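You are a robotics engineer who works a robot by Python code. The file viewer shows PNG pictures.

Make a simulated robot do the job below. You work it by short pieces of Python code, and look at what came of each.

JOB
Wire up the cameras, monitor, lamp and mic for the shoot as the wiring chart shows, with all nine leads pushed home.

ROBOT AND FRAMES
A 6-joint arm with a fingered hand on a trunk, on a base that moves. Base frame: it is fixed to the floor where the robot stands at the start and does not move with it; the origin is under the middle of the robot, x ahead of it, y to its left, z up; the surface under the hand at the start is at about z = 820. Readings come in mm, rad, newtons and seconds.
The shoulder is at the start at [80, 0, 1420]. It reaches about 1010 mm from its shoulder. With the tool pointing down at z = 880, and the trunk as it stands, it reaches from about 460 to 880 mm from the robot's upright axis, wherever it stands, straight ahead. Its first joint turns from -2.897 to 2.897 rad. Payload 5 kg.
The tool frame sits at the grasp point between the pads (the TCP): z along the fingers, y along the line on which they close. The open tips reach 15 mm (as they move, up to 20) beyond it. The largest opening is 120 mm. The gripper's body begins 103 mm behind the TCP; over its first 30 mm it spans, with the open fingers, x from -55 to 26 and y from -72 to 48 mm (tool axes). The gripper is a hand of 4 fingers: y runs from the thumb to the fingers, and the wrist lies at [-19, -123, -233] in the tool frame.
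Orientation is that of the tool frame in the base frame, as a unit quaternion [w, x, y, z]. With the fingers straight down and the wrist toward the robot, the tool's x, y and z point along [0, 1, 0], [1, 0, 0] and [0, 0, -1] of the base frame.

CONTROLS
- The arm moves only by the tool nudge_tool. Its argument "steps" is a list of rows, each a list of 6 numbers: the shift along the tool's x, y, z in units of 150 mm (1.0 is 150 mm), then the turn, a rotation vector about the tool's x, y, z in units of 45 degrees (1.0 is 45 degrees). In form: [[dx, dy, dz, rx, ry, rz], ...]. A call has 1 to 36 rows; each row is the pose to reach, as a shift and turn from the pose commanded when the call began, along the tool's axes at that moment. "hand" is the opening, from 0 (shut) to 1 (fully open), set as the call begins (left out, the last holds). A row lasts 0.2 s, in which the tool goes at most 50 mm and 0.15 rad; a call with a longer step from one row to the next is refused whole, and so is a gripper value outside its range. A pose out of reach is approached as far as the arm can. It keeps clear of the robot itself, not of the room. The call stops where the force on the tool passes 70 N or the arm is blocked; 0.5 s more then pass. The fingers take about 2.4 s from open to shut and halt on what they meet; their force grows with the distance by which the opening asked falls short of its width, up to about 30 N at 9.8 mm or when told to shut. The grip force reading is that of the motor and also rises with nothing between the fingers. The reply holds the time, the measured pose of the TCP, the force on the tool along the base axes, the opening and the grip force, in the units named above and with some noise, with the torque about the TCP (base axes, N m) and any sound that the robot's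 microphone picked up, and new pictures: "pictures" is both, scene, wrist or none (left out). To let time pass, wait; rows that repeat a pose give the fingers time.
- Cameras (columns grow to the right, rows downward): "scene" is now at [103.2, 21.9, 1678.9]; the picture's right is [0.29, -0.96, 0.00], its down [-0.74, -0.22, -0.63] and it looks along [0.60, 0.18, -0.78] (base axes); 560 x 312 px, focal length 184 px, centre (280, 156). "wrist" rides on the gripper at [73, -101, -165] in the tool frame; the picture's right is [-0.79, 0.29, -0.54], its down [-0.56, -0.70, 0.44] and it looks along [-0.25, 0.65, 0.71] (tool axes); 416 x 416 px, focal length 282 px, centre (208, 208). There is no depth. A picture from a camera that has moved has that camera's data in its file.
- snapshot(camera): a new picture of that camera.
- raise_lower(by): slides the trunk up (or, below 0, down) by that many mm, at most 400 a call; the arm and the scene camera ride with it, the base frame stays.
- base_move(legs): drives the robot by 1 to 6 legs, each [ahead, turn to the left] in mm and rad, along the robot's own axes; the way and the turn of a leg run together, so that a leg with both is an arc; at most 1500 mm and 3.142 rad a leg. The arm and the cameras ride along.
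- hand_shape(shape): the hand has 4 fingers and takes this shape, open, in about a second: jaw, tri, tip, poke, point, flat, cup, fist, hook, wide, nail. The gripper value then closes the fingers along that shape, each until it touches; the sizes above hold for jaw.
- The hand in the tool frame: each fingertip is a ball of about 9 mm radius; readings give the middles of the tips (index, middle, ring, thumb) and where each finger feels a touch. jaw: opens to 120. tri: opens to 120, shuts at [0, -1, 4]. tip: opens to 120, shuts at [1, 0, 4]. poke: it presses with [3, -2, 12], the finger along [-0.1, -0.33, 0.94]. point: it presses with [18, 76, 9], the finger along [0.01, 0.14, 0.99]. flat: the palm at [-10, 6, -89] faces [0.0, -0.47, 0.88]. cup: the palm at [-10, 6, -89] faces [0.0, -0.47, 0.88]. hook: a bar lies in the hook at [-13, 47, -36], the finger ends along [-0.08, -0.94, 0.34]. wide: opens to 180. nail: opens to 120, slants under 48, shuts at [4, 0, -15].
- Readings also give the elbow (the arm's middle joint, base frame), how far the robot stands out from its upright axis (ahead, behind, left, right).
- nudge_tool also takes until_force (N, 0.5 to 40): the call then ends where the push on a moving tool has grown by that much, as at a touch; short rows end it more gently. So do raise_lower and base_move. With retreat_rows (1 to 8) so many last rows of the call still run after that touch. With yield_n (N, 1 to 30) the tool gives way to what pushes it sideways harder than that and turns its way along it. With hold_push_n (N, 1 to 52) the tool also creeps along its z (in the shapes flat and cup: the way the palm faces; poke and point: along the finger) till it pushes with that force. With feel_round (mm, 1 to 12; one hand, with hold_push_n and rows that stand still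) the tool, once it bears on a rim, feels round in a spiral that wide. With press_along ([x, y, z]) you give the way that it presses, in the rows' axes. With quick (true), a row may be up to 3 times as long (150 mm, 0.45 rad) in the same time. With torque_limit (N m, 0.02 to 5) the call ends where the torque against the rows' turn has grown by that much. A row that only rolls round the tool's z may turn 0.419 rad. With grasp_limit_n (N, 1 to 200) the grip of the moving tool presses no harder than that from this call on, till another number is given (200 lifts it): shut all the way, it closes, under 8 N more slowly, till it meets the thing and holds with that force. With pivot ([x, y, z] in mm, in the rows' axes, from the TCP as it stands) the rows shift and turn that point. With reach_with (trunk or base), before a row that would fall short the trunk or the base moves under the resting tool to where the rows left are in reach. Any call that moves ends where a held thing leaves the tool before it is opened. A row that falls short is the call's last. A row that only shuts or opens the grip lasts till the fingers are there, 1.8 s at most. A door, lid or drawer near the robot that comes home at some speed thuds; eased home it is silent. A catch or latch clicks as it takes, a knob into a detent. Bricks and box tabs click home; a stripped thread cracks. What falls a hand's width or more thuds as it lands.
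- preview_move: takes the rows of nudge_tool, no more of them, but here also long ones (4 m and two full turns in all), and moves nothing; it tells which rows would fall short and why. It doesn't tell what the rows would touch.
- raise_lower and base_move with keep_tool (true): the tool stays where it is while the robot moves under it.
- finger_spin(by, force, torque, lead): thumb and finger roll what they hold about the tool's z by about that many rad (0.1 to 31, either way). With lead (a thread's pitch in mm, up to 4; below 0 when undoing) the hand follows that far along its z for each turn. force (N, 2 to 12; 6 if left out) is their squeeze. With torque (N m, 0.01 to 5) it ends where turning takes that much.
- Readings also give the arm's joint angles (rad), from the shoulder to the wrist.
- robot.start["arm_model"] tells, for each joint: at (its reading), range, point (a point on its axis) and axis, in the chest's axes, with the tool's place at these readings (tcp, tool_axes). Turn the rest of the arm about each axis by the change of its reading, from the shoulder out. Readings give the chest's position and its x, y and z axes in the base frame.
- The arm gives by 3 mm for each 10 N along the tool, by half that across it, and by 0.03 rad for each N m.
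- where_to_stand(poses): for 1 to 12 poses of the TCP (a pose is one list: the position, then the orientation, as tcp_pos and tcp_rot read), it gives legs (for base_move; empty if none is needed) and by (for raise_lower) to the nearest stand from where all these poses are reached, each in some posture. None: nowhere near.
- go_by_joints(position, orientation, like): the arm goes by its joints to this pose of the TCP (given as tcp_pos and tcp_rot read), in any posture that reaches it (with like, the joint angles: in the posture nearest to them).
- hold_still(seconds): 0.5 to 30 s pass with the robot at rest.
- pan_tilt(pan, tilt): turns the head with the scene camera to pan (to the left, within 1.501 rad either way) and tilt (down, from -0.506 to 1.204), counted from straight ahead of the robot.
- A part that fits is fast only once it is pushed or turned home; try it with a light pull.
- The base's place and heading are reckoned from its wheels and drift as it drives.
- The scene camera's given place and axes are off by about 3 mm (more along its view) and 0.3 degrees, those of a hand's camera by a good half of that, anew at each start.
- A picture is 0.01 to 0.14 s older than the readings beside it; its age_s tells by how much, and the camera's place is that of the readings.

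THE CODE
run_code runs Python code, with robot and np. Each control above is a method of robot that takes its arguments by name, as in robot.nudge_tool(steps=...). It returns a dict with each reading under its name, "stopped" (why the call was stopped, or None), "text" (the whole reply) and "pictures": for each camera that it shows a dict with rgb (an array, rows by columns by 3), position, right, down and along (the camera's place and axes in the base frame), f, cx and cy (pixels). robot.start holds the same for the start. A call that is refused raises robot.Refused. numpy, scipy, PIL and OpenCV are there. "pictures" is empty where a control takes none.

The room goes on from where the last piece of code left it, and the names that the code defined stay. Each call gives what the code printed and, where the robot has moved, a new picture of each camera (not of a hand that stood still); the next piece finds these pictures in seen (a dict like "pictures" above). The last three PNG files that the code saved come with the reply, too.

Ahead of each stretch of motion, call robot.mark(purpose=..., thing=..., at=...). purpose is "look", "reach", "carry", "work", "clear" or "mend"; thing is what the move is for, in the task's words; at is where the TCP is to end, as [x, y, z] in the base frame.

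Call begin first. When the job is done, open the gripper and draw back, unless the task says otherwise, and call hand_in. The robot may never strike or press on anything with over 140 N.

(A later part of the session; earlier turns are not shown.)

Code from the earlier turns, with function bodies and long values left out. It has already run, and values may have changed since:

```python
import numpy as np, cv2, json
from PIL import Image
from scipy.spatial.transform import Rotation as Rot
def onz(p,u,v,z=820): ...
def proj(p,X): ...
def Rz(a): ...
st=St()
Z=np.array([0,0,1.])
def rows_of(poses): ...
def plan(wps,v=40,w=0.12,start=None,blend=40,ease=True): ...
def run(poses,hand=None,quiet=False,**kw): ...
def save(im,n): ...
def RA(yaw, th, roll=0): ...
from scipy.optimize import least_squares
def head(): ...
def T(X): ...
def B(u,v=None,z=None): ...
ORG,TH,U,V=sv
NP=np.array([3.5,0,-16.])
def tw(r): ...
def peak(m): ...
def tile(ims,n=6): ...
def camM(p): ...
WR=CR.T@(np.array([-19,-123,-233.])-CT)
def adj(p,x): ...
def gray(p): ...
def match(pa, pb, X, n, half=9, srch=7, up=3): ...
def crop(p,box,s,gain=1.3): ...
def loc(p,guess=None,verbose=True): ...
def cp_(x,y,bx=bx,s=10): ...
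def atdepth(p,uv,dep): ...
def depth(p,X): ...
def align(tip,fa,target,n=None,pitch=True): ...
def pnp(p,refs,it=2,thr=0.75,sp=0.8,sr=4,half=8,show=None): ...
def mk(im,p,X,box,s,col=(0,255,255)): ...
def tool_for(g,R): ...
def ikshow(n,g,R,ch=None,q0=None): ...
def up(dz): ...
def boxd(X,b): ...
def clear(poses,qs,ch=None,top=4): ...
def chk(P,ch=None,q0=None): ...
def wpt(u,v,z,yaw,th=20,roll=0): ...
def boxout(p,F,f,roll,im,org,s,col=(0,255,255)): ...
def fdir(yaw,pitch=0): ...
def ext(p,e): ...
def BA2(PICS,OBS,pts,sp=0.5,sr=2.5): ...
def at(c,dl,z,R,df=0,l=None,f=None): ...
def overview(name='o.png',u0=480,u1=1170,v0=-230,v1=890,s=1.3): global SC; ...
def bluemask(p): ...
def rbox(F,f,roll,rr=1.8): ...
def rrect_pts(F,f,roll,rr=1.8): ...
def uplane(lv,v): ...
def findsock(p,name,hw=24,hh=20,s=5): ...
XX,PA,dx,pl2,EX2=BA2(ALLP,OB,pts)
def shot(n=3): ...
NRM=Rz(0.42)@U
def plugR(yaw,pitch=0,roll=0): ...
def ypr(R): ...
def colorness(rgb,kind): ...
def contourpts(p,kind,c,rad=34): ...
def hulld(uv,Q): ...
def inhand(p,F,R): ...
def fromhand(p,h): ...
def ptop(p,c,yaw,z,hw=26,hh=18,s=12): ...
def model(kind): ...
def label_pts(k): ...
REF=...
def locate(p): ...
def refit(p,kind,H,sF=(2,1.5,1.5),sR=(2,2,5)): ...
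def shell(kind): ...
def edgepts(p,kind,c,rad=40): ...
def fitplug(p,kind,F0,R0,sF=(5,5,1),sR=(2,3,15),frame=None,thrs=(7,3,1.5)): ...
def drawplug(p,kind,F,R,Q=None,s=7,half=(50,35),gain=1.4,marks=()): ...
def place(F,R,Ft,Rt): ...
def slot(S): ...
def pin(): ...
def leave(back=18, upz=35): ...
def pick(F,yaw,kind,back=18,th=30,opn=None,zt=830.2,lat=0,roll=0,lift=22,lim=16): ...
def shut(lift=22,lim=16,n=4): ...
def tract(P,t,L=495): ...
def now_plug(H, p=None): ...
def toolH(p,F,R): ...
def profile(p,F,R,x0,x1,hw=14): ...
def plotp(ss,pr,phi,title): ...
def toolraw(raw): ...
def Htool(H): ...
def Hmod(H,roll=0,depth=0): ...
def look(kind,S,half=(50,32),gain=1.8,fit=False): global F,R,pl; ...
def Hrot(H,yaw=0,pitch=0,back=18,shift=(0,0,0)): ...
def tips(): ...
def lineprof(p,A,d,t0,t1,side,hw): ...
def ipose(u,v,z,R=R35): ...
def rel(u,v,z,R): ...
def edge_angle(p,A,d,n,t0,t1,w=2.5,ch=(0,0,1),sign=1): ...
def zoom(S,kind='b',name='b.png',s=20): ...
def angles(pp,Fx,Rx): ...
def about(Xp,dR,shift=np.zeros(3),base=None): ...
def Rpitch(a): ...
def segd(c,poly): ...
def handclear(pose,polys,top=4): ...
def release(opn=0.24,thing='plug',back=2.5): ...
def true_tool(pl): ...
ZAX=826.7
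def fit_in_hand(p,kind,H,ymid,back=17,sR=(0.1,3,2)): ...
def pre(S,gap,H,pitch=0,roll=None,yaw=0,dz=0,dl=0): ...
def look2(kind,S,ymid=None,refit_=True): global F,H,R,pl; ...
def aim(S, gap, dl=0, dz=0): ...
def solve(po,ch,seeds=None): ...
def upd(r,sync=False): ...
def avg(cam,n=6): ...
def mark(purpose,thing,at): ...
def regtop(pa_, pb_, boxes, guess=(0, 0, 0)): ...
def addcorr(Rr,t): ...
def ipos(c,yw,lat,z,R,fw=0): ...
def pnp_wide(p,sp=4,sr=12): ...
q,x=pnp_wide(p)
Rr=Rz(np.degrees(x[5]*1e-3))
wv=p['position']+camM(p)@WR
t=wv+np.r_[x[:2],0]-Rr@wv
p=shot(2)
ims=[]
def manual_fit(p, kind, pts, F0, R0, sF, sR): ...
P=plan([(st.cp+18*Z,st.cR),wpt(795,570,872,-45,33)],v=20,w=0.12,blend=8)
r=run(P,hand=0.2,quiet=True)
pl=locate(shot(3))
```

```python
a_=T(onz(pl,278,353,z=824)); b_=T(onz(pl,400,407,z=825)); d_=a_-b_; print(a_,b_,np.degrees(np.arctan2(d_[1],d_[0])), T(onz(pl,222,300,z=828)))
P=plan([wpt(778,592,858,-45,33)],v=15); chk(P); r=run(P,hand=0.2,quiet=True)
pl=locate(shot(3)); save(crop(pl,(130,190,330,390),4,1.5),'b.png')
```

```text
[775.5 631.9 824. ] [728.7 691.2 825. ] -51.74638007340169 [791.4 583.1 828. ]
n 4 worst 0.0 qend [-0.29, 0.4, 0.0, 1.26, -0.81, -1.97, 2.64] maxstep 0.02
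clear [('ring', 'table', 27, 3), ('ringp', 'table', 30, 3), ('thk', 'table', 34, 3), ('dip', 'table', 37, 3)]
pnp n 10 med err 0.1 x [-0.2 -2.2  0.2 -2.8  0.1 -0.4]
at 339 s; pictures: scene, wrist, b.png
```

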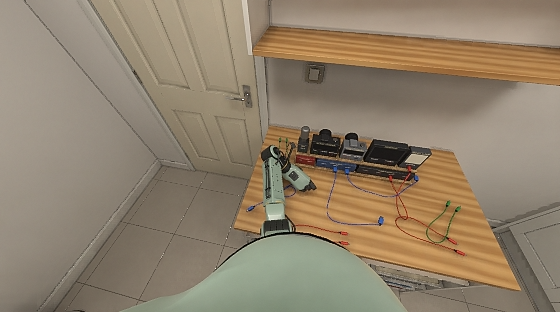

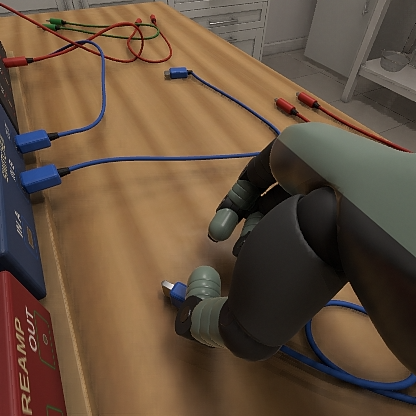

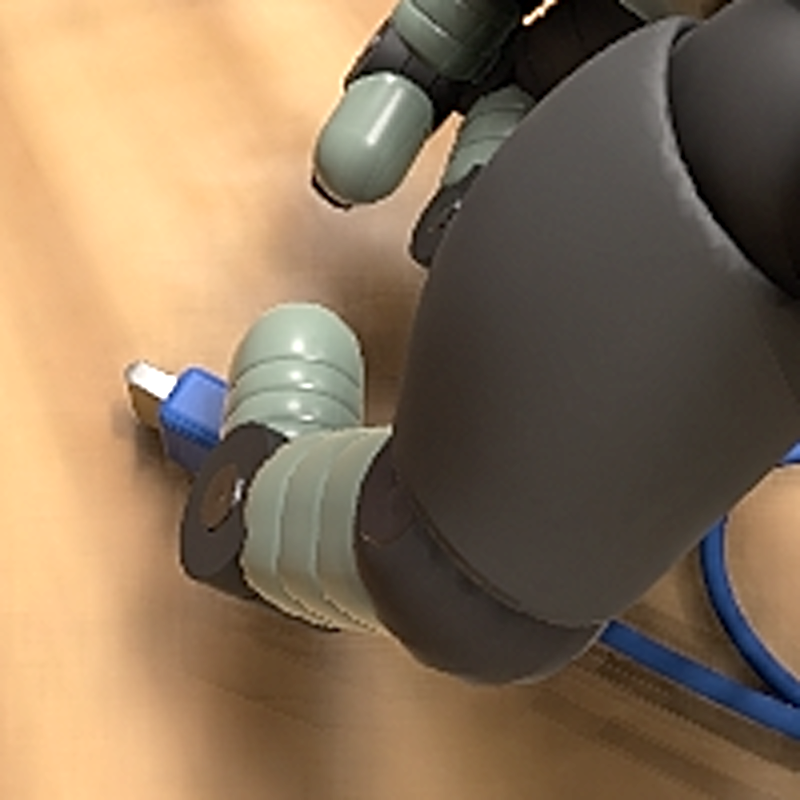

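```python
X0=onz(pl,174,292,z=832); print(T(X0))
F2,R2,Q,e=fitplug(pl,'b',B(*T(X0)[:2],830.5),plugR(-55,0,90),sF=(4,0.05,4),sR=(1,8,0.5),thrs=(9,5,3,1.5)); print(T(F2),ypr(R2),e,len(Q))
save(drawplug(pl,'b',F2,R2,Q,s=8),'a.png')
yw=-55; l2=np.cross(Z,fdir(yw)); c=F2-13*fdir(yw); c[2]=821; tp,tR=true_tool(pl); OFF=st.cp-tp; print(OFF)
def hp(lat,h,roll,th=18,loc=NP):
    R_=RA(yw,th,roll); return (c+lat*l2+h*Z-R_@loc+OFF,R_)
for dz in (0,60):
    P=plan([hp(0,30,8,22),hp(0,17.5,8)],v=15,blend=4); qs=chk(P+[hp(-7,19.5,23)],up(dz))
```

```text
[807.  591.1 832. ]
[805.1 589.  830.5] [-58.8   0.8  70.4] 0.5406951825710123 54
[1.1 2.2 1.9]
n 6 worst 1.1 qend [-0.13, 0.37, 0.0, 1.45, -0.37, -1.92, 2.72] maxstep 0.32
clear [('dip', 'table', 6, 5), ('ringp', 'table', 8, 5), ('cam', 'mic', 12, 4), ('ring', 'table', 12, 5)]
n 6 worst 0.0 qend [-0.13, 0.36, 0.0, 1.28, -0.35, -1.76, 2.78] maxstep 0.37
clear [('dip', 'table', 6, 5), ('ringp', 'table', 8, 5), ('cam', 'mic', 12, 4), ('ring', 'table', 12, 5)]
at 339 s; pictures: a.png
```

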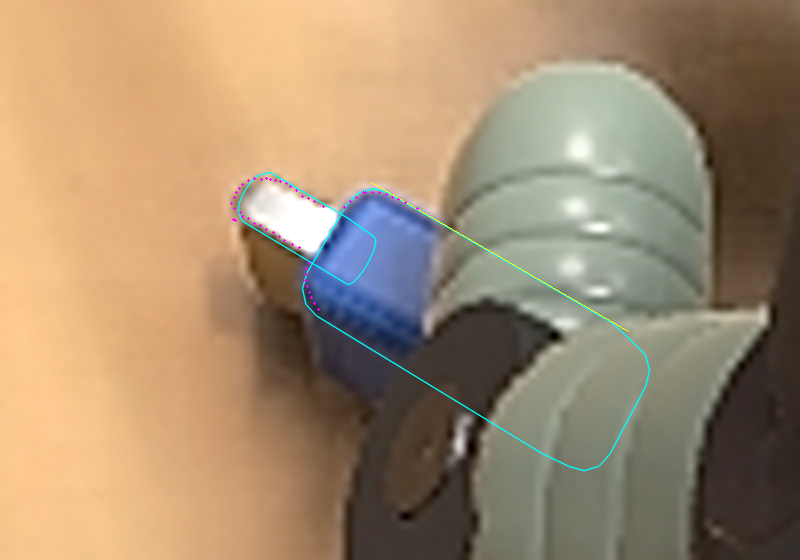

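```python
F2,R2,Q,e=fitplug(pl,'b',B(807.5,590.5,830.5),plugR(-57,0,90),sF=(4,0.05,4),sR=(0.05,4,0.05),thrs=(3,1.5)); print(T(F2),ypr(R2),e,len(Q))
c=F2-13*fdir(-57); c[2]=821; yw=-50; l2=np.cross(Z,fdir(yw))
P=plan([hp(0,30,8,24),hp(0,17,8,20)],v=12,w=0.08,blend=4); chk(P)
mark('work','left blue lead, lay its plug flat',P[-1][0]); r=run(P,hand=0.2,until_force=4,quiet=True); print(pin(),tw(r))
r=run([(st.cp,st.cR)]*2,hand=0,grasp_limit_n=8); print(tw(r))
def lean(lam,base=None,lat0=-5.5,lift=0):
    p_,R_=base; dR=Rot.from_rotvec(fdir(yw)*np.radians(lam)).as_matrix(); X=c+lat0*l2+OFF; return (X+dR@(p_-X)+lift*Z,dR@R_)
b0=(st.cp.copy(),st.cR.copy())
r=run([lean(a,b0,-3,k) for a,k in ((5,0.3),(10,0.6),(14,1),(17,1.2))],hand=0,until_force=5); print(pin(),tw(r),tips())
pl=locate(shot(3)); save(crop(pl,(150,200,260,300),7,1.8),'a.png')
```

```text
[806.7 590.3 830.5] [-58.5   0.   90. ] 0.46368428846333726 45
n 6 worst 0.0 qend [-0.2, 0.5, 0.0, 1.18, -0.54, -1.97, 2.65] maxstep 0.06
clear [('dip', 'table', 14, 5), ('ring', 'table', 15, 5), ('cam', 'mic', 16, 5), ('ringp', 'table', 16, 5)]
[801.4 603.6 840.1] []
clock: 343.1 | tcp_pos: [859.0, 512.5, 823.9] | contact_force: [0.3, 0.4, 1.1] | mean force: [0.07, 0.1, -0.1] | ft_torque: [-0.03, 0.02, 0.0] | width: 8.0 | finger_force: 8.3 | touch: [[3.4, 4.0, -11.7], -, -, [2.2, -8.0, -17.1]] | joint angles: [-0.206, 0.487, 0.0, 1.19, -0.543, -1.962, 2.648] | joints allow a turn about the tool's z of: [0.349, -5.236]
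[[799.6, 600.5, 835.4], None, None, [806.2, 610.1, 841.7]]
clock: 344.4 | tcp_pos: [857.5, 511.9, 825.6] | contact_force: [0.3, 0.2, -0.1] | ft_torque: [-0.01, -0.02, -0.01] | width: 6.7 | finger_force: 7.8 | touch: [[4.4, 3.5, -13.3], -, -, [3.3, -8.0, -16.8]] | joint angles: [-0.136, 0.326, 0.0, 1.501, -0.377, -1.854, 2.66] | joints allow a turn about the tool's z of: [0.349, -2.094]
[796.4 600.  840.3] [[795.8, 597.2, 836.8], None, None, [801.4, 604.9, 844.3]] [[790.6, 591.7, 835.6], [764.2, 613.4, 882.4], [748.9, 633.3, 883.5], [806.1, 608.9, 847.2]]
pnp n 4 med err 0.24 x [-0.4 -2.5 -0.4 -1.6  3.1 -0.1]
at 344 s; pictures: scene, wrist, a.png
```

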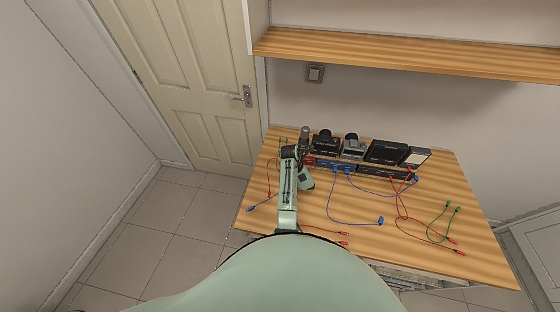

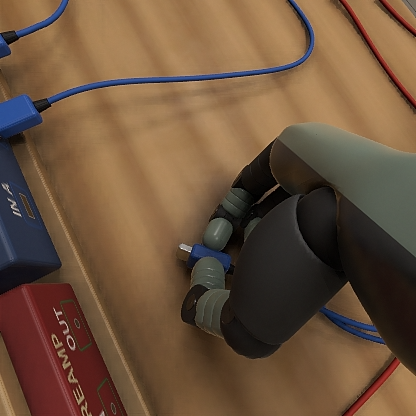

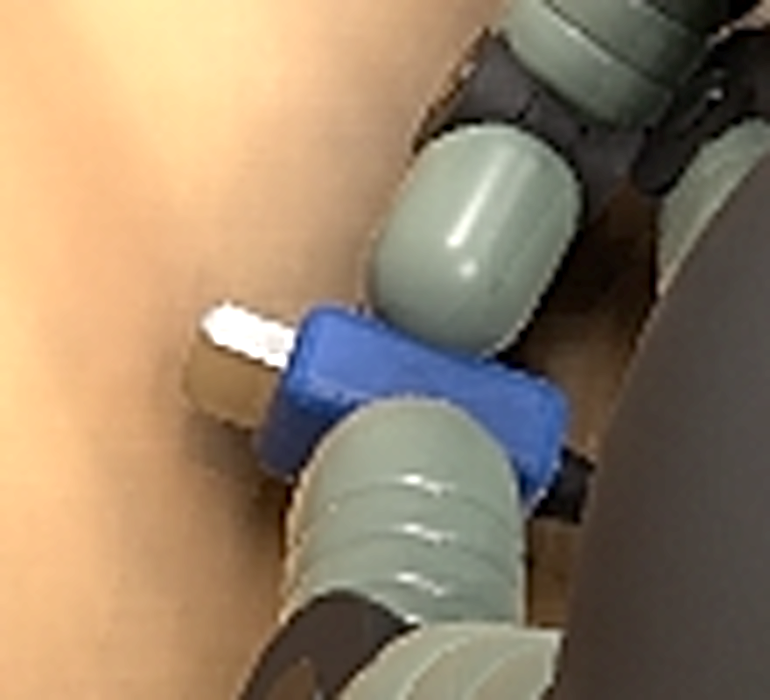

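```python
b0=(st.cp.copy(),st.cR.copy()); Xt=b0[0]+b0[1]@np.array([-2,-8.5,-8.])
def sw(lat,dz,dr):
    dR=Rot.from_rotvec(fdir(yw)*np.radians(dr)).as_matrix(); return (Xt+dR@(b0[0]-Xt)+lat*l2+dz*Z,dR@b0[1])
r=run([sw(-7,0,1),sw(-13,-1,-3),sw(-18,-2.3,-8),sw(-22,-3.6,-12),sw(-24,-4.8,-14)],hand=0.17); print(pin(),tw(r),tips())
pl=locate(shot(3)); save(crop(pl,(150,200,260,310),7,1.8),'a.png')
```

```text
clock: 345.9 | tcp_pos: [836.9, 497.0, 822.9] | contact_force: [1.2, 0.4, 0.0] | ft_torque: [-0.01, 0.0, -0.01] | width: 21.8 | finger_force: 0.0 | joint angles: [-0.168, 0.394, 0.0, 1.349, -0.524, -1.969, 2.601] | joints allow a turn about the tool's z of: [0.175, -5.061]
[780.5 585.3 838.8] [] [[767.1, 573.1, 834.5], [761.1, 605.2, 873.2], [748.5, 625.9, 874.8], [796.4, 600.3, 843.0]]
no matches
at 346 s; pictures: scene, wrist, a.png
```

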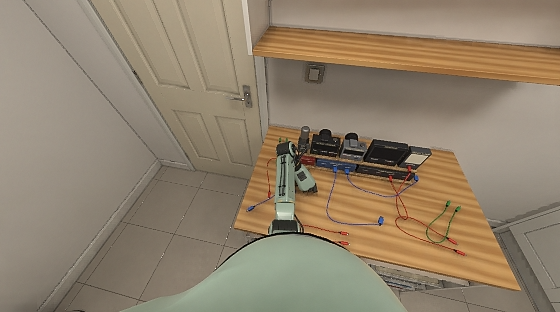

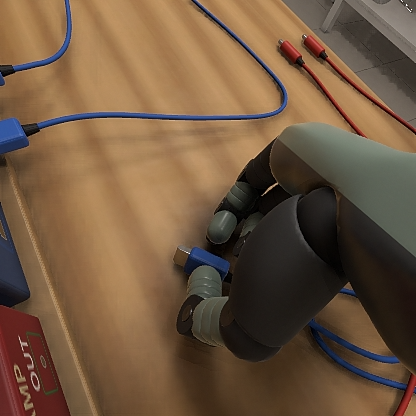

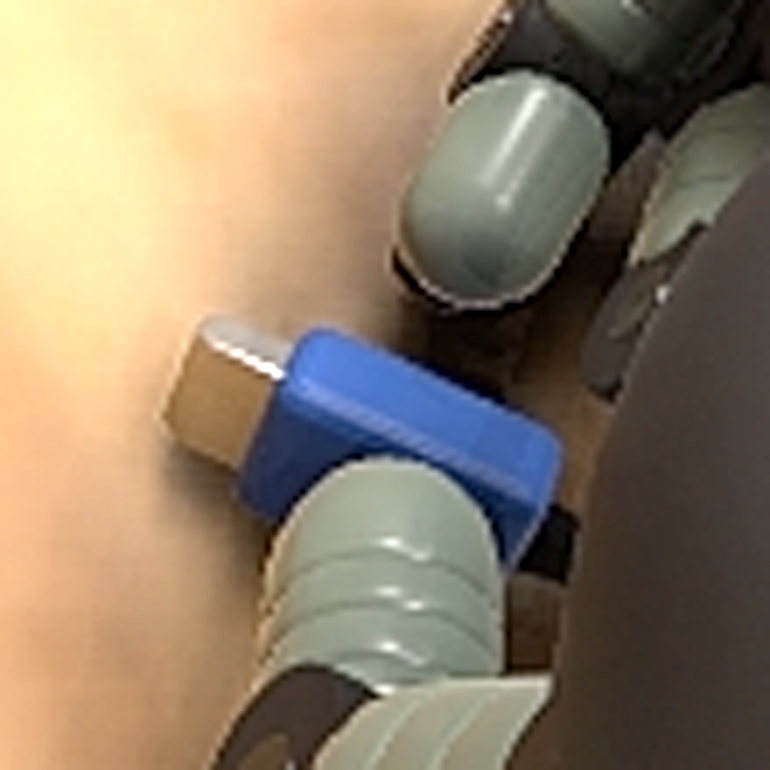

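```python
c0=st.cp.copy(); R0=st.cR.copy(); yw=-54; l2=np.cross(Z,fdir(yw))
r=run([(c0+a*l2+z*Z,R0) for a,z in ((-1.5,2.5),(-3,5),(-4.5,6.8),(-8,6.8),(-12,6),(-15,4.5))],until_force=6); print(pin(),tw(r),tips())
pl=shot(3); save(crop(pl,(150,200,260,310),7,1.8),'a.png')
```

```text
clock: 347.9 | tcp_pos: [823.5, 489.9, 827.5] | contact_force: [0.6, -0.7, 0.6] | ft_torque: [-0.02, 0.02, 0.0] | width: 21.0 | finger_force: 0.0 | joint angles: [-0.155, 0.36, 0.0, 1.419, -0.532, -1.993, 2.571] | joints allow a turn about the tool's z of: [0.0, -4.887]
[768.  576.8 843.4] [] [[754.5, 564.5, 839.0], [747.8, 595.9, 876.0], [736.1, 617.4, 879.2], [783.1, 590.2, 848.1]]
at 348 s; pictures: scene, wrist, a.png
```

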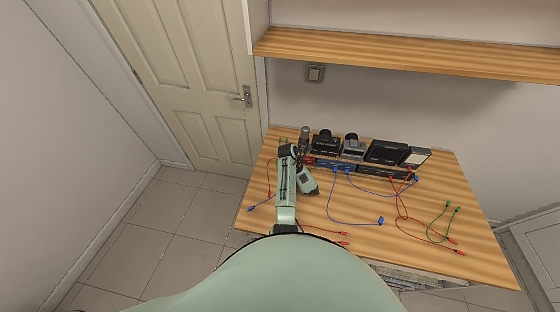

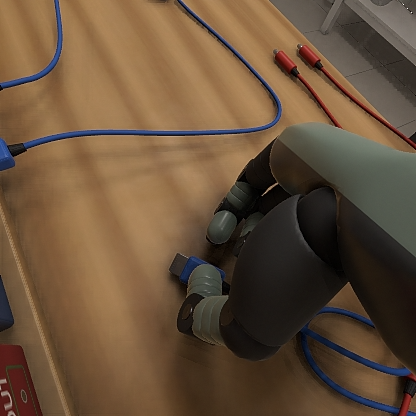

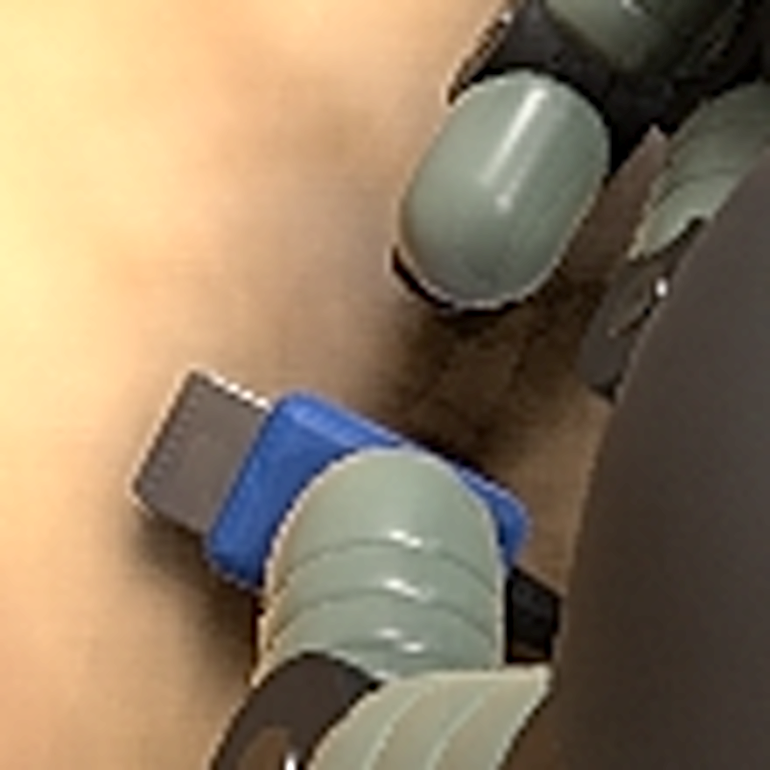

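```python
c0=st.cp.copy(); R0=st.cR.copy()
r=run([(c0+a*l2+z*Z,R0) for a,z in ((-1.5,-2),(-2,-4),(-2,-6),(-2,-8))],until_force=2.5); print(pin(),tw(r),tips())
pl=shot(3); X0=onz(pl,185,268,z=828)
F,R,Q,e=fitplug(pl,'b',B(*T(X0)[:2],ZAX),plugR(-60),sF=(5,5,0.05),sR=(0.1,0.1,12),thrs=(10,5,3,1.5)); print(T(F),ypr(R),e,len(Q), 'pinch rel',(R.T@(st.p+st.R@NP-F)).round(1))
save(drawplug(pl,'b',F,R,Q,s=8),'a.png')
```

```text
STOPPED stopped in row 4: the force on the tool changed by as much as was asked; the commanded pose now lies on the row's line, as far along as the tool got
clock: 349.1 | tcp_pos: [821.6, 488.1, 824.3] | contact_force: [0.0, -0.6, -0.1] | ft_torque: [-0.01, -0.03, -0.01] | width: 21.0 | finger_force: 0.1 | touch: [-, -, -, [-2.6, -13.8, -6.5]] | joint angles: [-0.154, 0.354, 0.0, 1.417, -0.531, -1.986, 2.573] | joints allow a turn about the tool's z of: [0.0, -4.887] | stopped in row 4: the force on the tool changed by as much as was asked; the commanded pose now lies on the row's line, as far along as the tool got
[766.3 574.8 840.2] [None, None, None, [776.6, 586.8, 832.1]] [[752.8, 562.5, 835.8], [746.1, 593.9, 872.8], [734.4, 615.4, 876.0], [781.6, 588.6, 844.9]]
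[781.2 572.3 826.7] [-55.5  -0.    0. ] 0.5033568852740736 104 pinch rel [-10.5 -10.9  13.5]
at 349 s; pictures: scene, wrist, a.png
```

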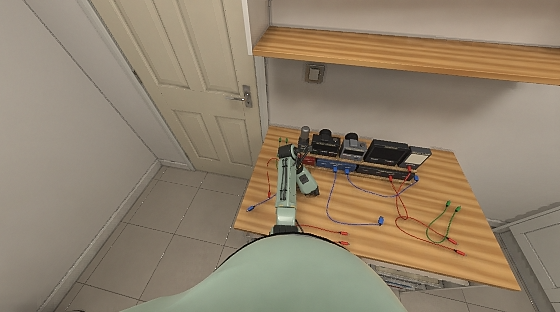

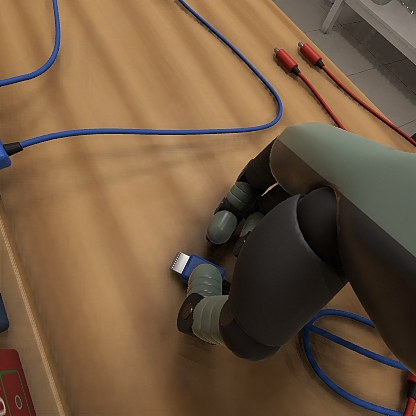

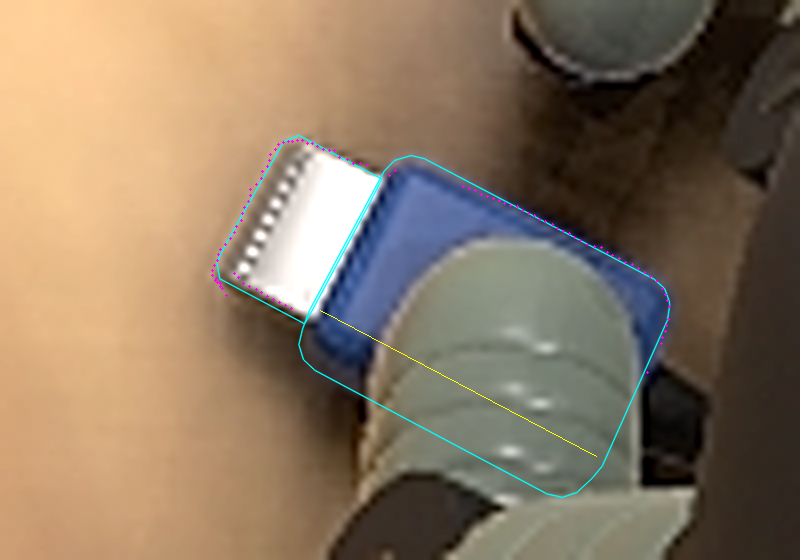

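```python
yw=-53; l2=np.cross(Z,fdir(yw)); tp,tR=true_tool(pl); OFF=st.cp-tp; c=F-16*fdir(-55.5); c[2]=821
g=tp+tR@NP; la=(g-c)@l2; fw=(g-c)@fdir(yw); print(la,fw,g[2])
def hq(lat,fw,z,roll,th):
    R_=RA(yw,th,roll); return (c+lat*l2+fw*fdir(yw)+(z-821)*Z-R_@NP+OFF,R_)
P=[(st.cp+2*Z,st.cR),hq(la+4,fw-1,g[2]+3,7,25),hq(la+9,fw-3,g[2]+3.5,3,29),hq(0.5,0,841,0,32),hq(0.3,0,837,0,33),hq(0.3,0,834.2,0,33)]
chk(P); mark('reach','left blue lead',P[-1][0]); r=run(P,hand=0.21,until_force=5); print(pin(),tw(r))
pl=shot(3); F,R,Q,e=fitplug(pl,'b',F,R,sF=(5,5,0.05),sR=(0.1,0.1,12),thrs=(10,5,3,1.5)); print(T(F),ypr(R),e,len(Q), 'pinch rel',(R.T@(st.p+st.R@NP-F)).round(1))
save(drawplug(pl,'b',F,R,Q,s=8),'a.png')
```

```text
-11.341263462726761 2.554619977534721 839.3248237751507
n 6 worst 0.0 qend [-0.27, 0.46, 0.0, 1.09, -0.75, -1.97, 2.81] maxstep 0.12
clear [('ring', 'table', 4, 5), ('ringp', 'table', 7, 5), ('thk', 'table', 11, 5), ('dip', 'table', 14, 5)]
clock: 350.8 | tcp_pos: [829.5, 492.2, 819.0] | contact_force: [0.4, 0.4, 0.3] | ft_torque: [0.0, 0.04, 0.02] | width: 25.8 | finger_force: 0.0 | joint angles: [-0.269, 0.457, 0.0, 1.101, -0.752, -1.972, 2.812] | joints allow a turn about the tool's z of: [0.175, -5.411]
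[773.9 584.8 834.3] []
[783.1 573.  826.7] [-63.3   0.   -0. ] 0.6573322510978636 82 pinch rel [-14.7  -2.9   7.6]
at 351 s; pictures: scene, wrist, a.png
```

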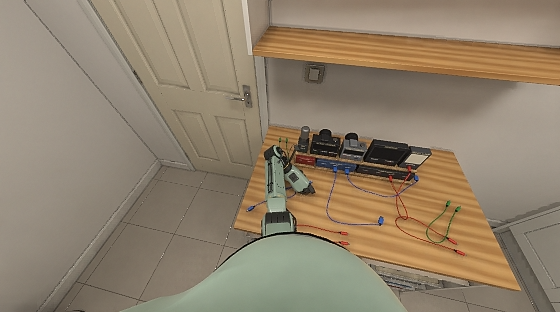

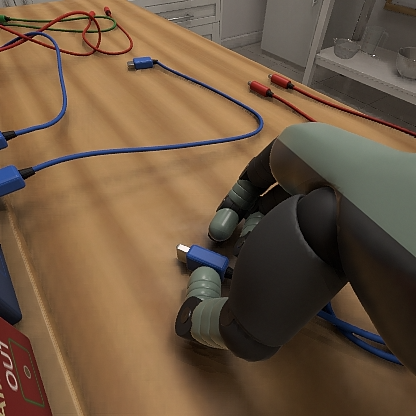

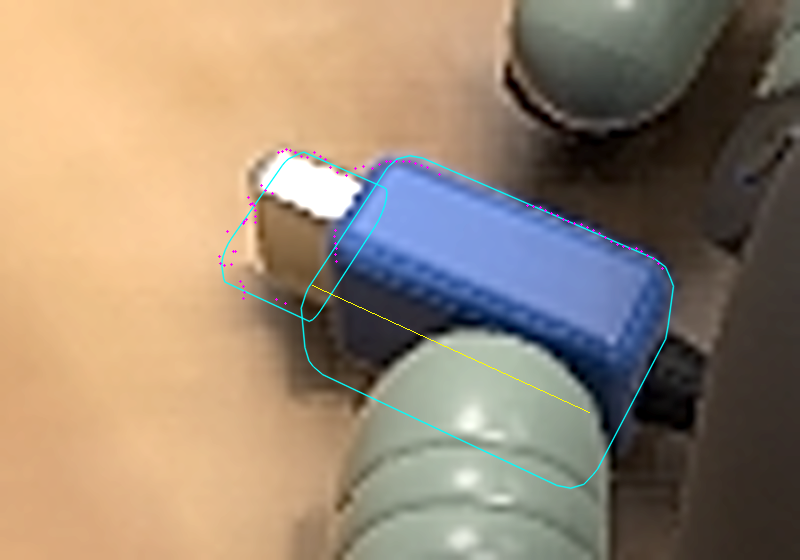

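```python
F2,R2,Q,e=fitplug(pl,'b',B(785,574.5,830.5),plugR(-60,0,90),sF=(4,0.05,4),sR=(6,6,0.05),thrs=(7,3,1.5)); print(T(F2),ypr(R2),e,len(Q))
c=F2-15*fdir(ypr(R2)[0]); c[2]=821; tp,tR=true_tool(pl); OFF=st.cp-tp; print(T(c),pin())
mark('mend','left blue lead, lay its plug flat',hq(0,0,838.5,8,20)[0])
P=[hq(0,0,837,3,28),hq(0,0,838.5,6,24),hq(0,0,838.5,8,20)]; chk(P); r=run(P,quiet=True)
r=run([(st.cp,st.cR)]*2,hand=0,grasp_limit_n=8); print(tw(r))
b0=(st.cp.copy(),st.cR.copy())
r=run([lean(a,b0,-3,k) for a,k in ((6,0.3),(12,0.6),(17,1),(20,1.2))],hand=0,until_force=5); print(pin(),tw(r),tips())
pl=shot(2); save(crop(pl,(150,200,260,300),7,1.8),'a.png')
```

```text
[784.5 575.6 830.5] [-63.5  -0.8 114.8] 0.6587409072207193 106
[777.8 589.  821. ] [773.9 584.8 834.3]
n 3 worst 0.1 qend [-0.18, 0.45, 0.0, 1.26, -0.54, -2.01, 2.66] maxstep 0.08
clear [('ring', 'table', 9, 0), ('ringp', 'table', 11, 0), ('dip', 'table', 13, 2), ('thk', 'table', 16, 0)]
clock: 353.5 | tcp_pos: [834.4, 498.2, 821.9] | contact_force: [-0.1, 0.3, -0.4] | mean force: [0.16, 0.21, -0.08] | ft_torque: [0.03, 0.02, -0.01] | width: 8.5 | finger_force: 8.4 | touch: [[4.1, 4.0, -12.7], -, -, [2.1, -8.2, -17.7]] | joint angles: [-0.185, 0.442, 0.0, 1.258, -0.546, -2.007, 2.665] | joints allow a turn about the tool's z of: [0.0, -5.061]
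[[776.7, 583.6, 834.6], None, None, [783.8, 593.5, 840.2]]
clock: 354.6 | tcp_pos: [834.9, 499.4, 826.5] | contact_force: [0.3, 1.2, 2.8] | ft_torque: [-0.03, 0.07, -0.04] | width: 8.0 | finger_force: 7.1 | touch: [[2.9, 4.7, -11.5], -, -, [1.6, -8.6, -16.5]] | joint angles: [-0.106, 0.257, 0.0, 1.604, -0.356, -1.857, 2.697] | joints allow a turn about the tool's z of: [0.349, -2.094]
[774.6 585.2 840.8] [[773.5, 583.1, 834.7], None, None, [779.5, 591.4, 844.7]] [[768.6, 577.5, 835.5], [740.3, 600.1, 881.6], [727.2, 621.1, 882.9], [784.2, 594.5, 850.1]]
at 355 s; pictures: scene, wrist, a.png
```

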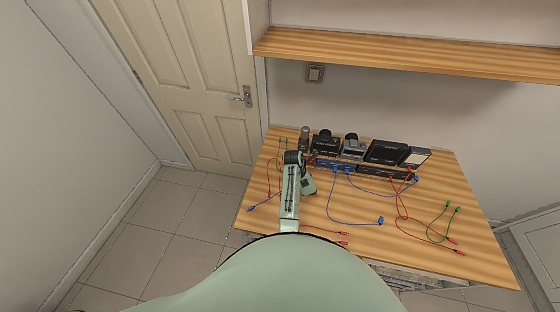

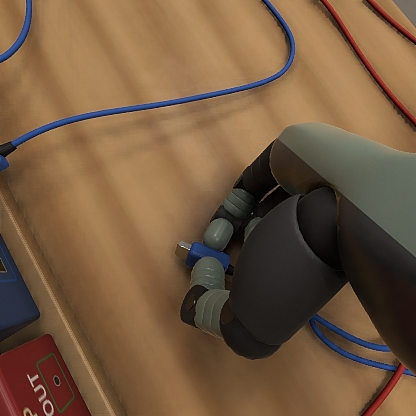

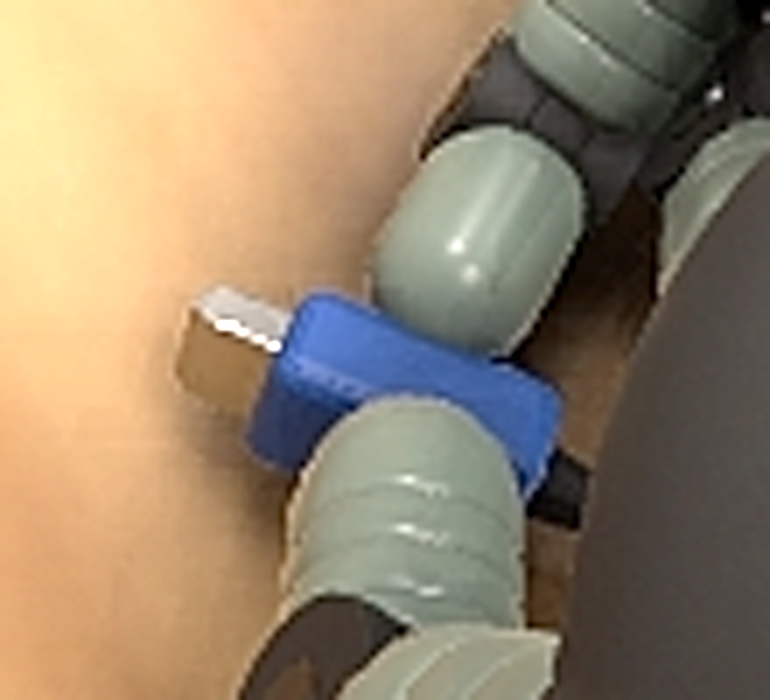

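```python
b0=(st.cp.copy(),st.cR.copy()); Xt=b0[0]+b0[1]@np.array([-2,-8.5,-8.])
def sw(lat,dz,dr,dy=0):
    dR=Rz(dy)@Rot.from_rotvec(fdir(yw)*np.radians(dr)).as_matrix(); return (Xt+dR@(b0[0]-Xt)+lat*l2+dz*Z,dR@b0[1])
P=[sw(-6,-0.3,0),sw(-10,-0.5,-5,1),sw(-14,-0.8,-9,2),sw(-18,-1.8,-12,3),sw(-20,-3.3,-14,4)]; chk(P)
r=run(P,hand=0.135); print(pin(),tw(r),tips())
pl=shot(2); save(crop(pl,(150,200,260,310),7,1.8),'a.png')
```

```text
n 5 worst 0.0 qend [-0.14, 0.31, 0.0, 1.48, -0.51, -1.96, 2.56] maxstep 0.05
clear [('dip', 'table', 0, 0), ('ringp', 'table', 0, 0), ('ring', 'table', 6, 0), ('pip', 'table', 11, 0)]
clock: 356.2 | tcp_pos: [816.2, 487.2, 824.1] | contact_force: [-0.1, 0.5, 0.0] | ft_torque: [-0.02, -0.01, -0.02] | width: 19.0 | finger_force: 0.0 | joint angles: [-0.143, 0.311, 0.0, 1.492, -0.513, -1.963, 2.567] | joints allow a turn about the tool's z of: [0.175, -2.269]
[760.3 572.8 839.8] [] [[749.1, 561.0, 834.9], [737.4, 592.6, 878.4], [722.7, 612.1, 879.8], [774.5, 586.3, 845.4]]
at 356 s; pictures: scene, wrist, a.png
```

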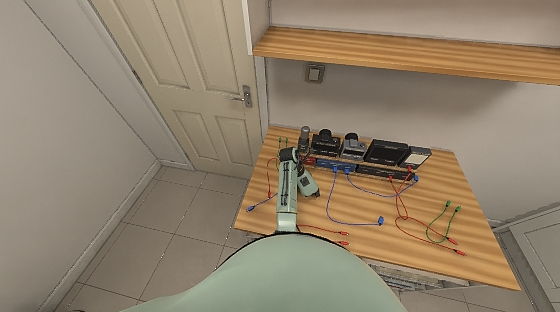

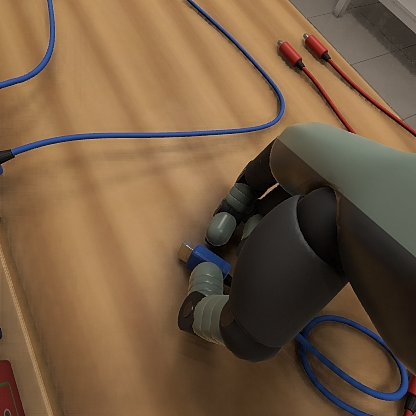

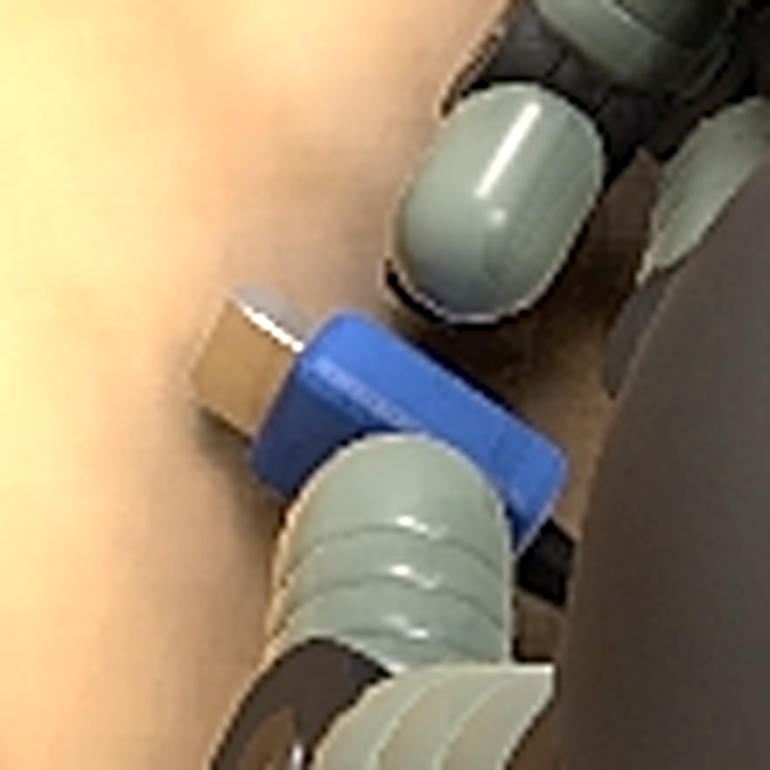

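```python
c0=st.cp.copy(); R0=st.cR.copy(); yw=-58; l2=np.cross(Z,fdir(yw))
r=run([(c0+a*l2+z*Z,R0) for a,z in ((-1.2,2),(-2.7,4),(-4.5,5),(-8,5),(-12,4.2),(-15,2.7),(-16.3,0.8),(-16.5,-1),(-16.5,-3))],until_force=2.5); print(pin(),tw(r),tips())
pl=shot(3); X0=onz(pl,187,264,z=828)
F,R,Q,e=fitplug(pl,'b',B(*T(X0)[:2],ZAX),plugR(-60),sF=(5,5,0.05),sR=(0.1,0.1,12),thrs=(10,5,3,1.5)); print(T(F),ypr(R),e,len(Q), 'pinch rel',(R.T@(st.p+st.R@NP-F)).round(1))
save(drawplug(pl,'b',F,R,Q,s=8),'a.png')
```

```text
STOPPED stopped in row 9: the force on the tool changed by as much as was asked; the commanded pose now lies on the row's line, as far along as the tool got
clock: 358.9 | tcp_pos: [801.3, 480.9, 824.2] | contact_force: [0.7, 0.2, 1.2] | ft_torque: [-0.01, 0.02, 0.02] | width: 17.7 | finger_force: 0.0 | touch: [-, -, -, [-1.7, -10.6, -7.2]] | joint angles: [-0.131, 0.272, 0.0, 1.546, -0.517, -1.972, 2.55] | joints allow a turn about the tool's z of: [0.0, -2.269] | stopped in row 9: the force on the tool changed by as much as was asked; the commanded pose now lies on the row's line, as far along as the tool got
[746.2 564.9 839.9] [None, None, None, [754.6, 574.6, 832.7]] [[735.0, 553.1, 835.0], [723.8, 583.0, 875.2], [710.7, 603.7, 877.7], [758.9, 576.4, 844.8]]
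[760.1 560.  826.7] [-63.5   0.    0. ] 0.5746097072076374 62 pinch rel [-10.6 -10.2  13.2]
at 359 s; pictures: scene, wrist, a.png
```

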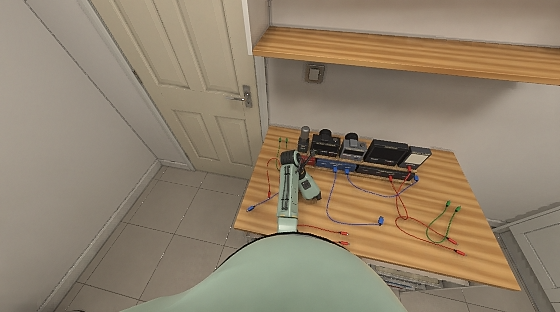

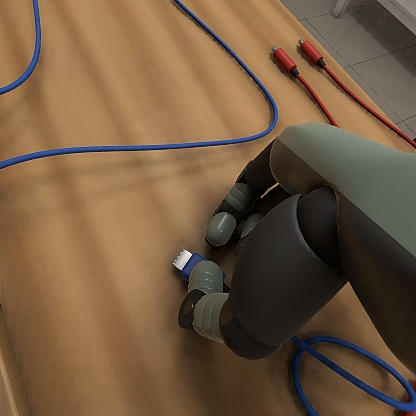

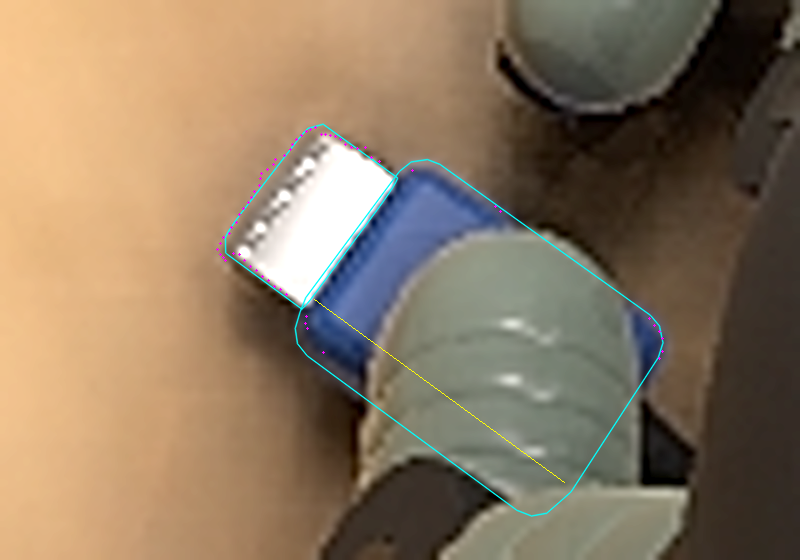

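```python
tp,tR=true_tool(pl); TT=np.array([-1.7,-11.0,-7.2]); rel_=R.T@(tp+tR@TT-F); print('tip in plug frame',rel_.round(1), 'index tip',(R.T@(tp+tR@np.array([-1.7,11.7,-7.2])-F)).round(1))
yp=ypr(R)[0]; fp=fdir(yp); lp=np.cross(Z,fp); Xt=st.cp+st.cR@TT
hy=np.degrees(np.arctan2(-st.cR[:,1]@U*-1,-st.cR[:,1]@V)); print('hand yaw',hy)
def tq(lat,dz,fw,yaw_,th,roll):
    R_=RA(yaw_,th,roll); return (Xt+(lat-rel_[1])*lp+fw*fp+dz*Z-R_@TT,R_)
print(np.degrees(Rot.from_matrix(st.cR.T@RA(-49,20,14)).as_rotvec()))
P=[tq(4,1.2,-1,-51,23,14),tq(6.5,1.1,-2,-53,26,14),tq(8.2,0.7,-3,-55,29,13),tq(9.8,-1.5,-3,-56,30,8),tq(10.8,-3.5,-3,-56,30,3),tq(11,-5,-3,-56,30,0)]
qs=chk(P); print(qs[:,5]); print(robot.preview_move(steps=rows_of(P))['text'][:300])
```

```text
tip in plug frame [-16.5   1.5   6.7] index tip [-11.  -19.8   1.2]
hand yaw -49.07210371552106
[ 0.1 -0.4 -0. ]
n 6 worst 8.6 qend [-0.24, 0.42, 0.0, 1.18, -0.71, -2.01, 2.78] maxstep 0.11
clear [('ringp', 'table', 6, 2), ('ring', 'table', 7, 2), ('dip', 'table', 10, 1), ('thk', 'table', 14, 5)]
[-2. -2. -2. -2. -2. -2.]
would fall short: row 6 (row 6: joint 5 at its end (1 is at the shoulder); short by 1.0 mm and 0.07 rad; the last pose is in reach with the trunk moved by 50.0 mm; with reach_with the robot looks for a place from which the rows are in reach)
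fingertips at the last pose, as now bent (base frame): [[7
at 359 s; pictures: scene, wrist
```

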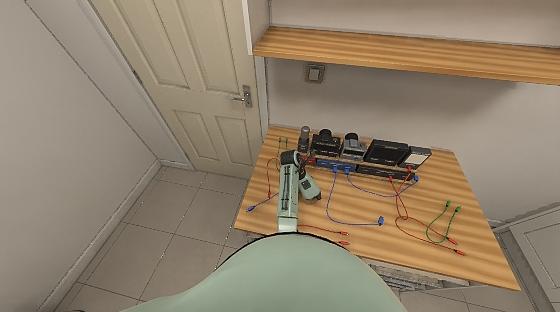

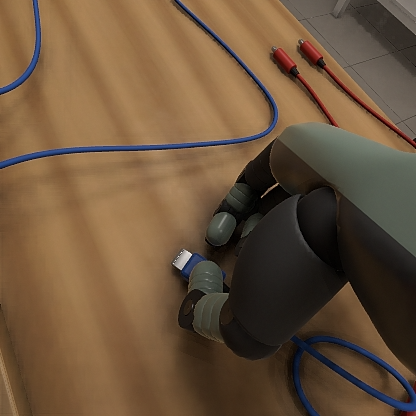

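```python
P=[tq(4,1.2,-0.5,-49,23,14),tq(6.5,1.1,-1.5,-49,26,14),tq(8.2,0.7,-2.5,-49,29,13),tq(9.8,-1.5,-3,-49,31,8),tq(10.8,-3.5,-3,-49,32,3),tq(11,-5,-3,-49,32,0)]
qs=chk(P); t=robot.preview_move(steps=rows_of(P))['text']; print(t[:100])
if t.startswith('every'):
    r=run(P); print(pin(),tw(r))
    pl=shot(3); F,R,Q,e=fitplug(pl,'b',F,R,sF=(5,5,0.05),sR=(0.1,0.1,12),thrs=(10,5,3,1.5)); print(T(F),ypr(R),e,len(Q), 'pinch rel',(R.T@(st.p+st.R@NP-F)).round(1))
    save(drawplug(pl,'b',F,R,Q,s=8),'a.png')
```

```text
n 6 worst 0.0 qend [-0.26, 0.36, 0.0, 1.27, -0.78, -1.98, 2.69] maxstep 0.09
clear [('ringp', 'table', 6, 2), ('ring', 'table', 7, 3), ('dip', 'table', 10, 1), ('thk', 'table', 14, 5)]
every row is in reach
fingertips at the last pose, as now bent (base frame): [[792.0, 477.0, 837.0],
clock: 360.6 | tcp_pos: [808.2, 484.1, 824.9] | contact_force: [-0.9, -0.3, 9.0] | ft_torque: [0.1, -0.04, -0.02] | width: 16.9 | finger_force: 0.2 | touch: [-, -, -, [-2.0, -9.7, -8.4]] | joint angles: [-0.26, 0.356, 0.0, 1.286, -0.777, -1.983, 2.681] | joints allow a turn about the tool's z of: [0.175, -5.061]
[753.5 573.8 840.3] [None, None, None, [760.4, 580.7, 831.0]]
[759.6 560.4 826.7] [-64.5   0.    0. ] 0.6078946836997337 73 pinch rel [-14.7   0.3  13.6]
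at 361 s; pictures: scene, wrist, a.png
```

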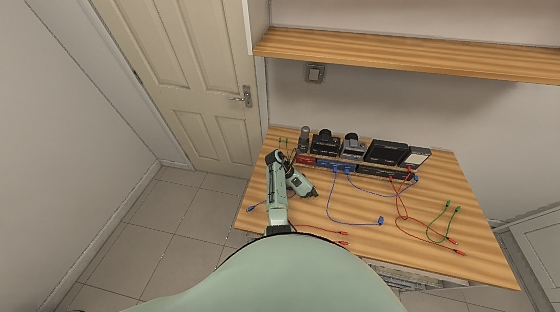

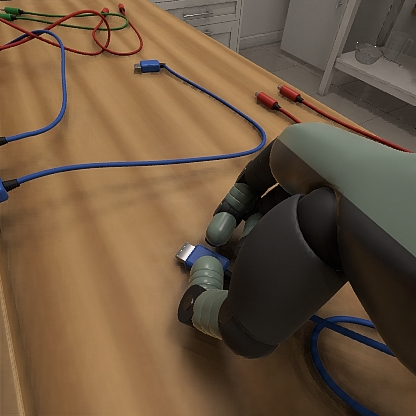

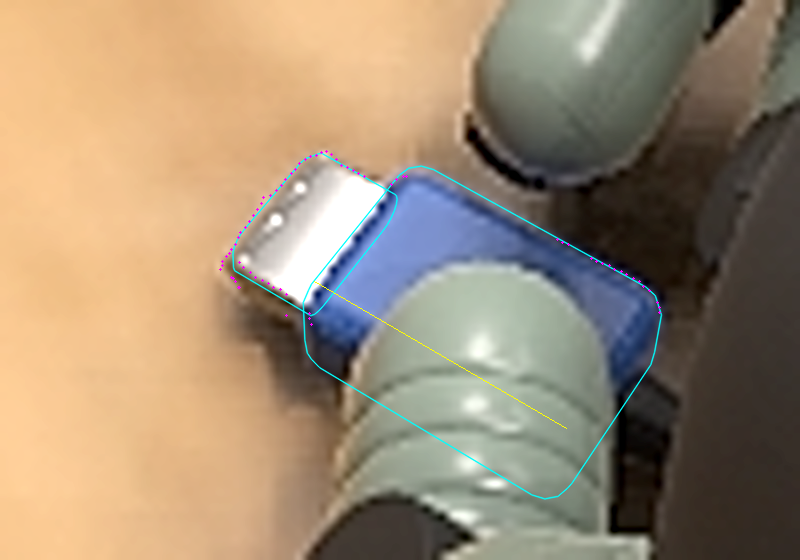

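```python
r=run([(st.cp+0.5*lp,st.cR)]*2,hand=0.165); print(pin(),tw(r))
pl=shot(2); F,R,Q,e=fitplug(pl,'b',F,R,sF=(5,5,0.05),sR=(0.1,0.1,12),thrs=(10,5,3,1.5)); print(T(F),ypr(R),e,len(Q), 'pinch rel',(R.T@(st.p+st.R@NP-F)).round(1))
save(drawplug(pl,'b',F,R,Q,s=8),'a.png')
```

```text
clock: 362.0 | tcp_pos: [808.4, 484.9, 821.8] | contact_force: [-0.9, 0.7, -0.1] | ft_torque: [-0.02, 0.02, 0.01] | width: 20.2 | finger_force: 0.1 | joint angles: [-0.26, 0.36, 0.0, 1.272, -0.775, -1.974, 2.69] | joints allow a turn about the tool's z of: [0.175, -5.061]
[753.6 574.6 837.2] []
[755.5 558.9 826.7] [-81.7   0.    0. ] 0.7500256032855859 58 pinch rel [-15.9   0.4  10.5]
at 362 s; pictures: scene, wrist, a.png
```

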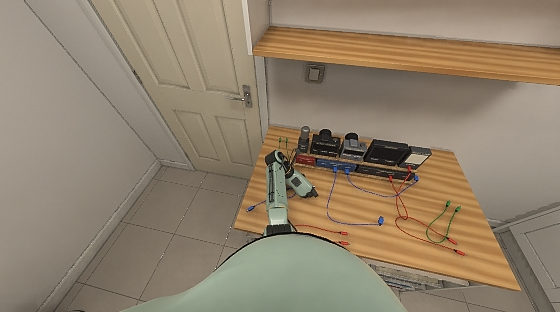

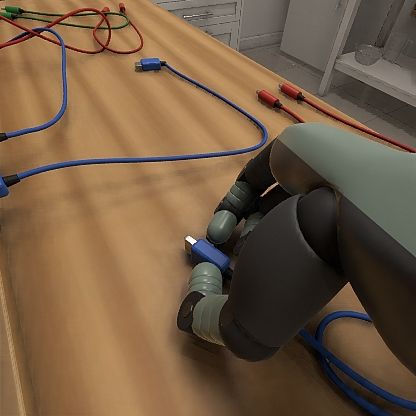

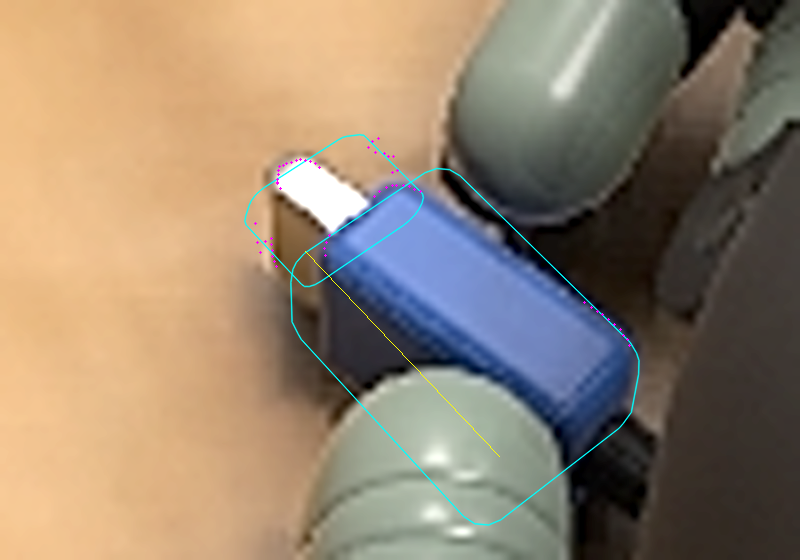

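```python
overview('o.png',500,800,600,900,3); im0=np.array(Image.open('o.png'))
mark('mend','left blue lead, take the loop out',tool_for(B(770,560,1120),RA(-35,60)))
w=[(st.cp+30*Z,RA(-42,36)),wpt(755,580,980,-35,50),wpt(770,560,1120,-30,62)]
P=plan(w,v=25,w=0.08); chk(P); t=robot.preview_move(steps=rows_of(P))['text']; print(t[:250])
if t.startswith('every'):
    r=run([(st.cp-2*Z,st.cR)]*3,hand=0,grasp_limit_n=14); print(tw(r))
    if r['width']>3:
        r=run(plan(w,v=25,w=0.08),hand=0); overview('o.png',500,800,600,900,3); save(tile([im0,np.array(Image.open('o.png'))],2),'o.png'); save(crop(SC,(220,130,360,250),7,1.1),'b.png')
```

```text
n 14 worst 0.0 qend [-0.35, 0.26, 0.0, 2.01, -1.28, -1.82, 2.17] maxstep 0.09
clear [('ring', 'table', 14, 0), ('ringp', 'table', 18, 0), ('thk', 'table', 22, 0), ('dip', 'table', 24, 0)]
every row is in reach
fingertips at the last pose, as now bent (base frame): [[810.0, 455.0, 1120.0], [788.0, 500.0, 1126.0], [774.0, 515.0, 1111.0], [831.0, 488.0, 1119.0]]
clock: 363.1 | tcp_pos: [808.3, 484.5, 819.9] | contact_force: [0.0, 0.4, -0.2] | mean force: [0.3, 0.08, -0.01] | ft_torque: [-0.01, 0.01, -0.01] | width: 11.2 | finger_force: 13.9 | touch: [[4.1, 4.1, -12.2], -, -, [1.6, -7.0, -15.4]] | joint angles: [-0.26, 0.36, 0.0, 1.269, -0.773, -1.97, 2.691] | joints allow a turn about the tool's z of: [0.175, -5.061]
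[[752.1, 569.6, 832.4], None, None, [758.0, 579.8, 833.8]]
clock: 366.7 | tcp_pos: [828.5, 463.5, 1108.3] | contact_force: [0.9, 0.4, -0.5] | ft_torque: [0.0, 0.02, 0.0] | width: 7.5 | finger_force: 13.8 | touch: [[2.5, 4.8, -12.5], -, -, [1.1, -7.4, -13.8]] | joint angles: [-0.344, 0.258, 0.0, 2.018, -1.269, -1.82, 2.164] | joints allow a turn about the tool's z of: [0.349, -1.92]
at 367 s; pictures: scene, wrist, o.png, b.png
```

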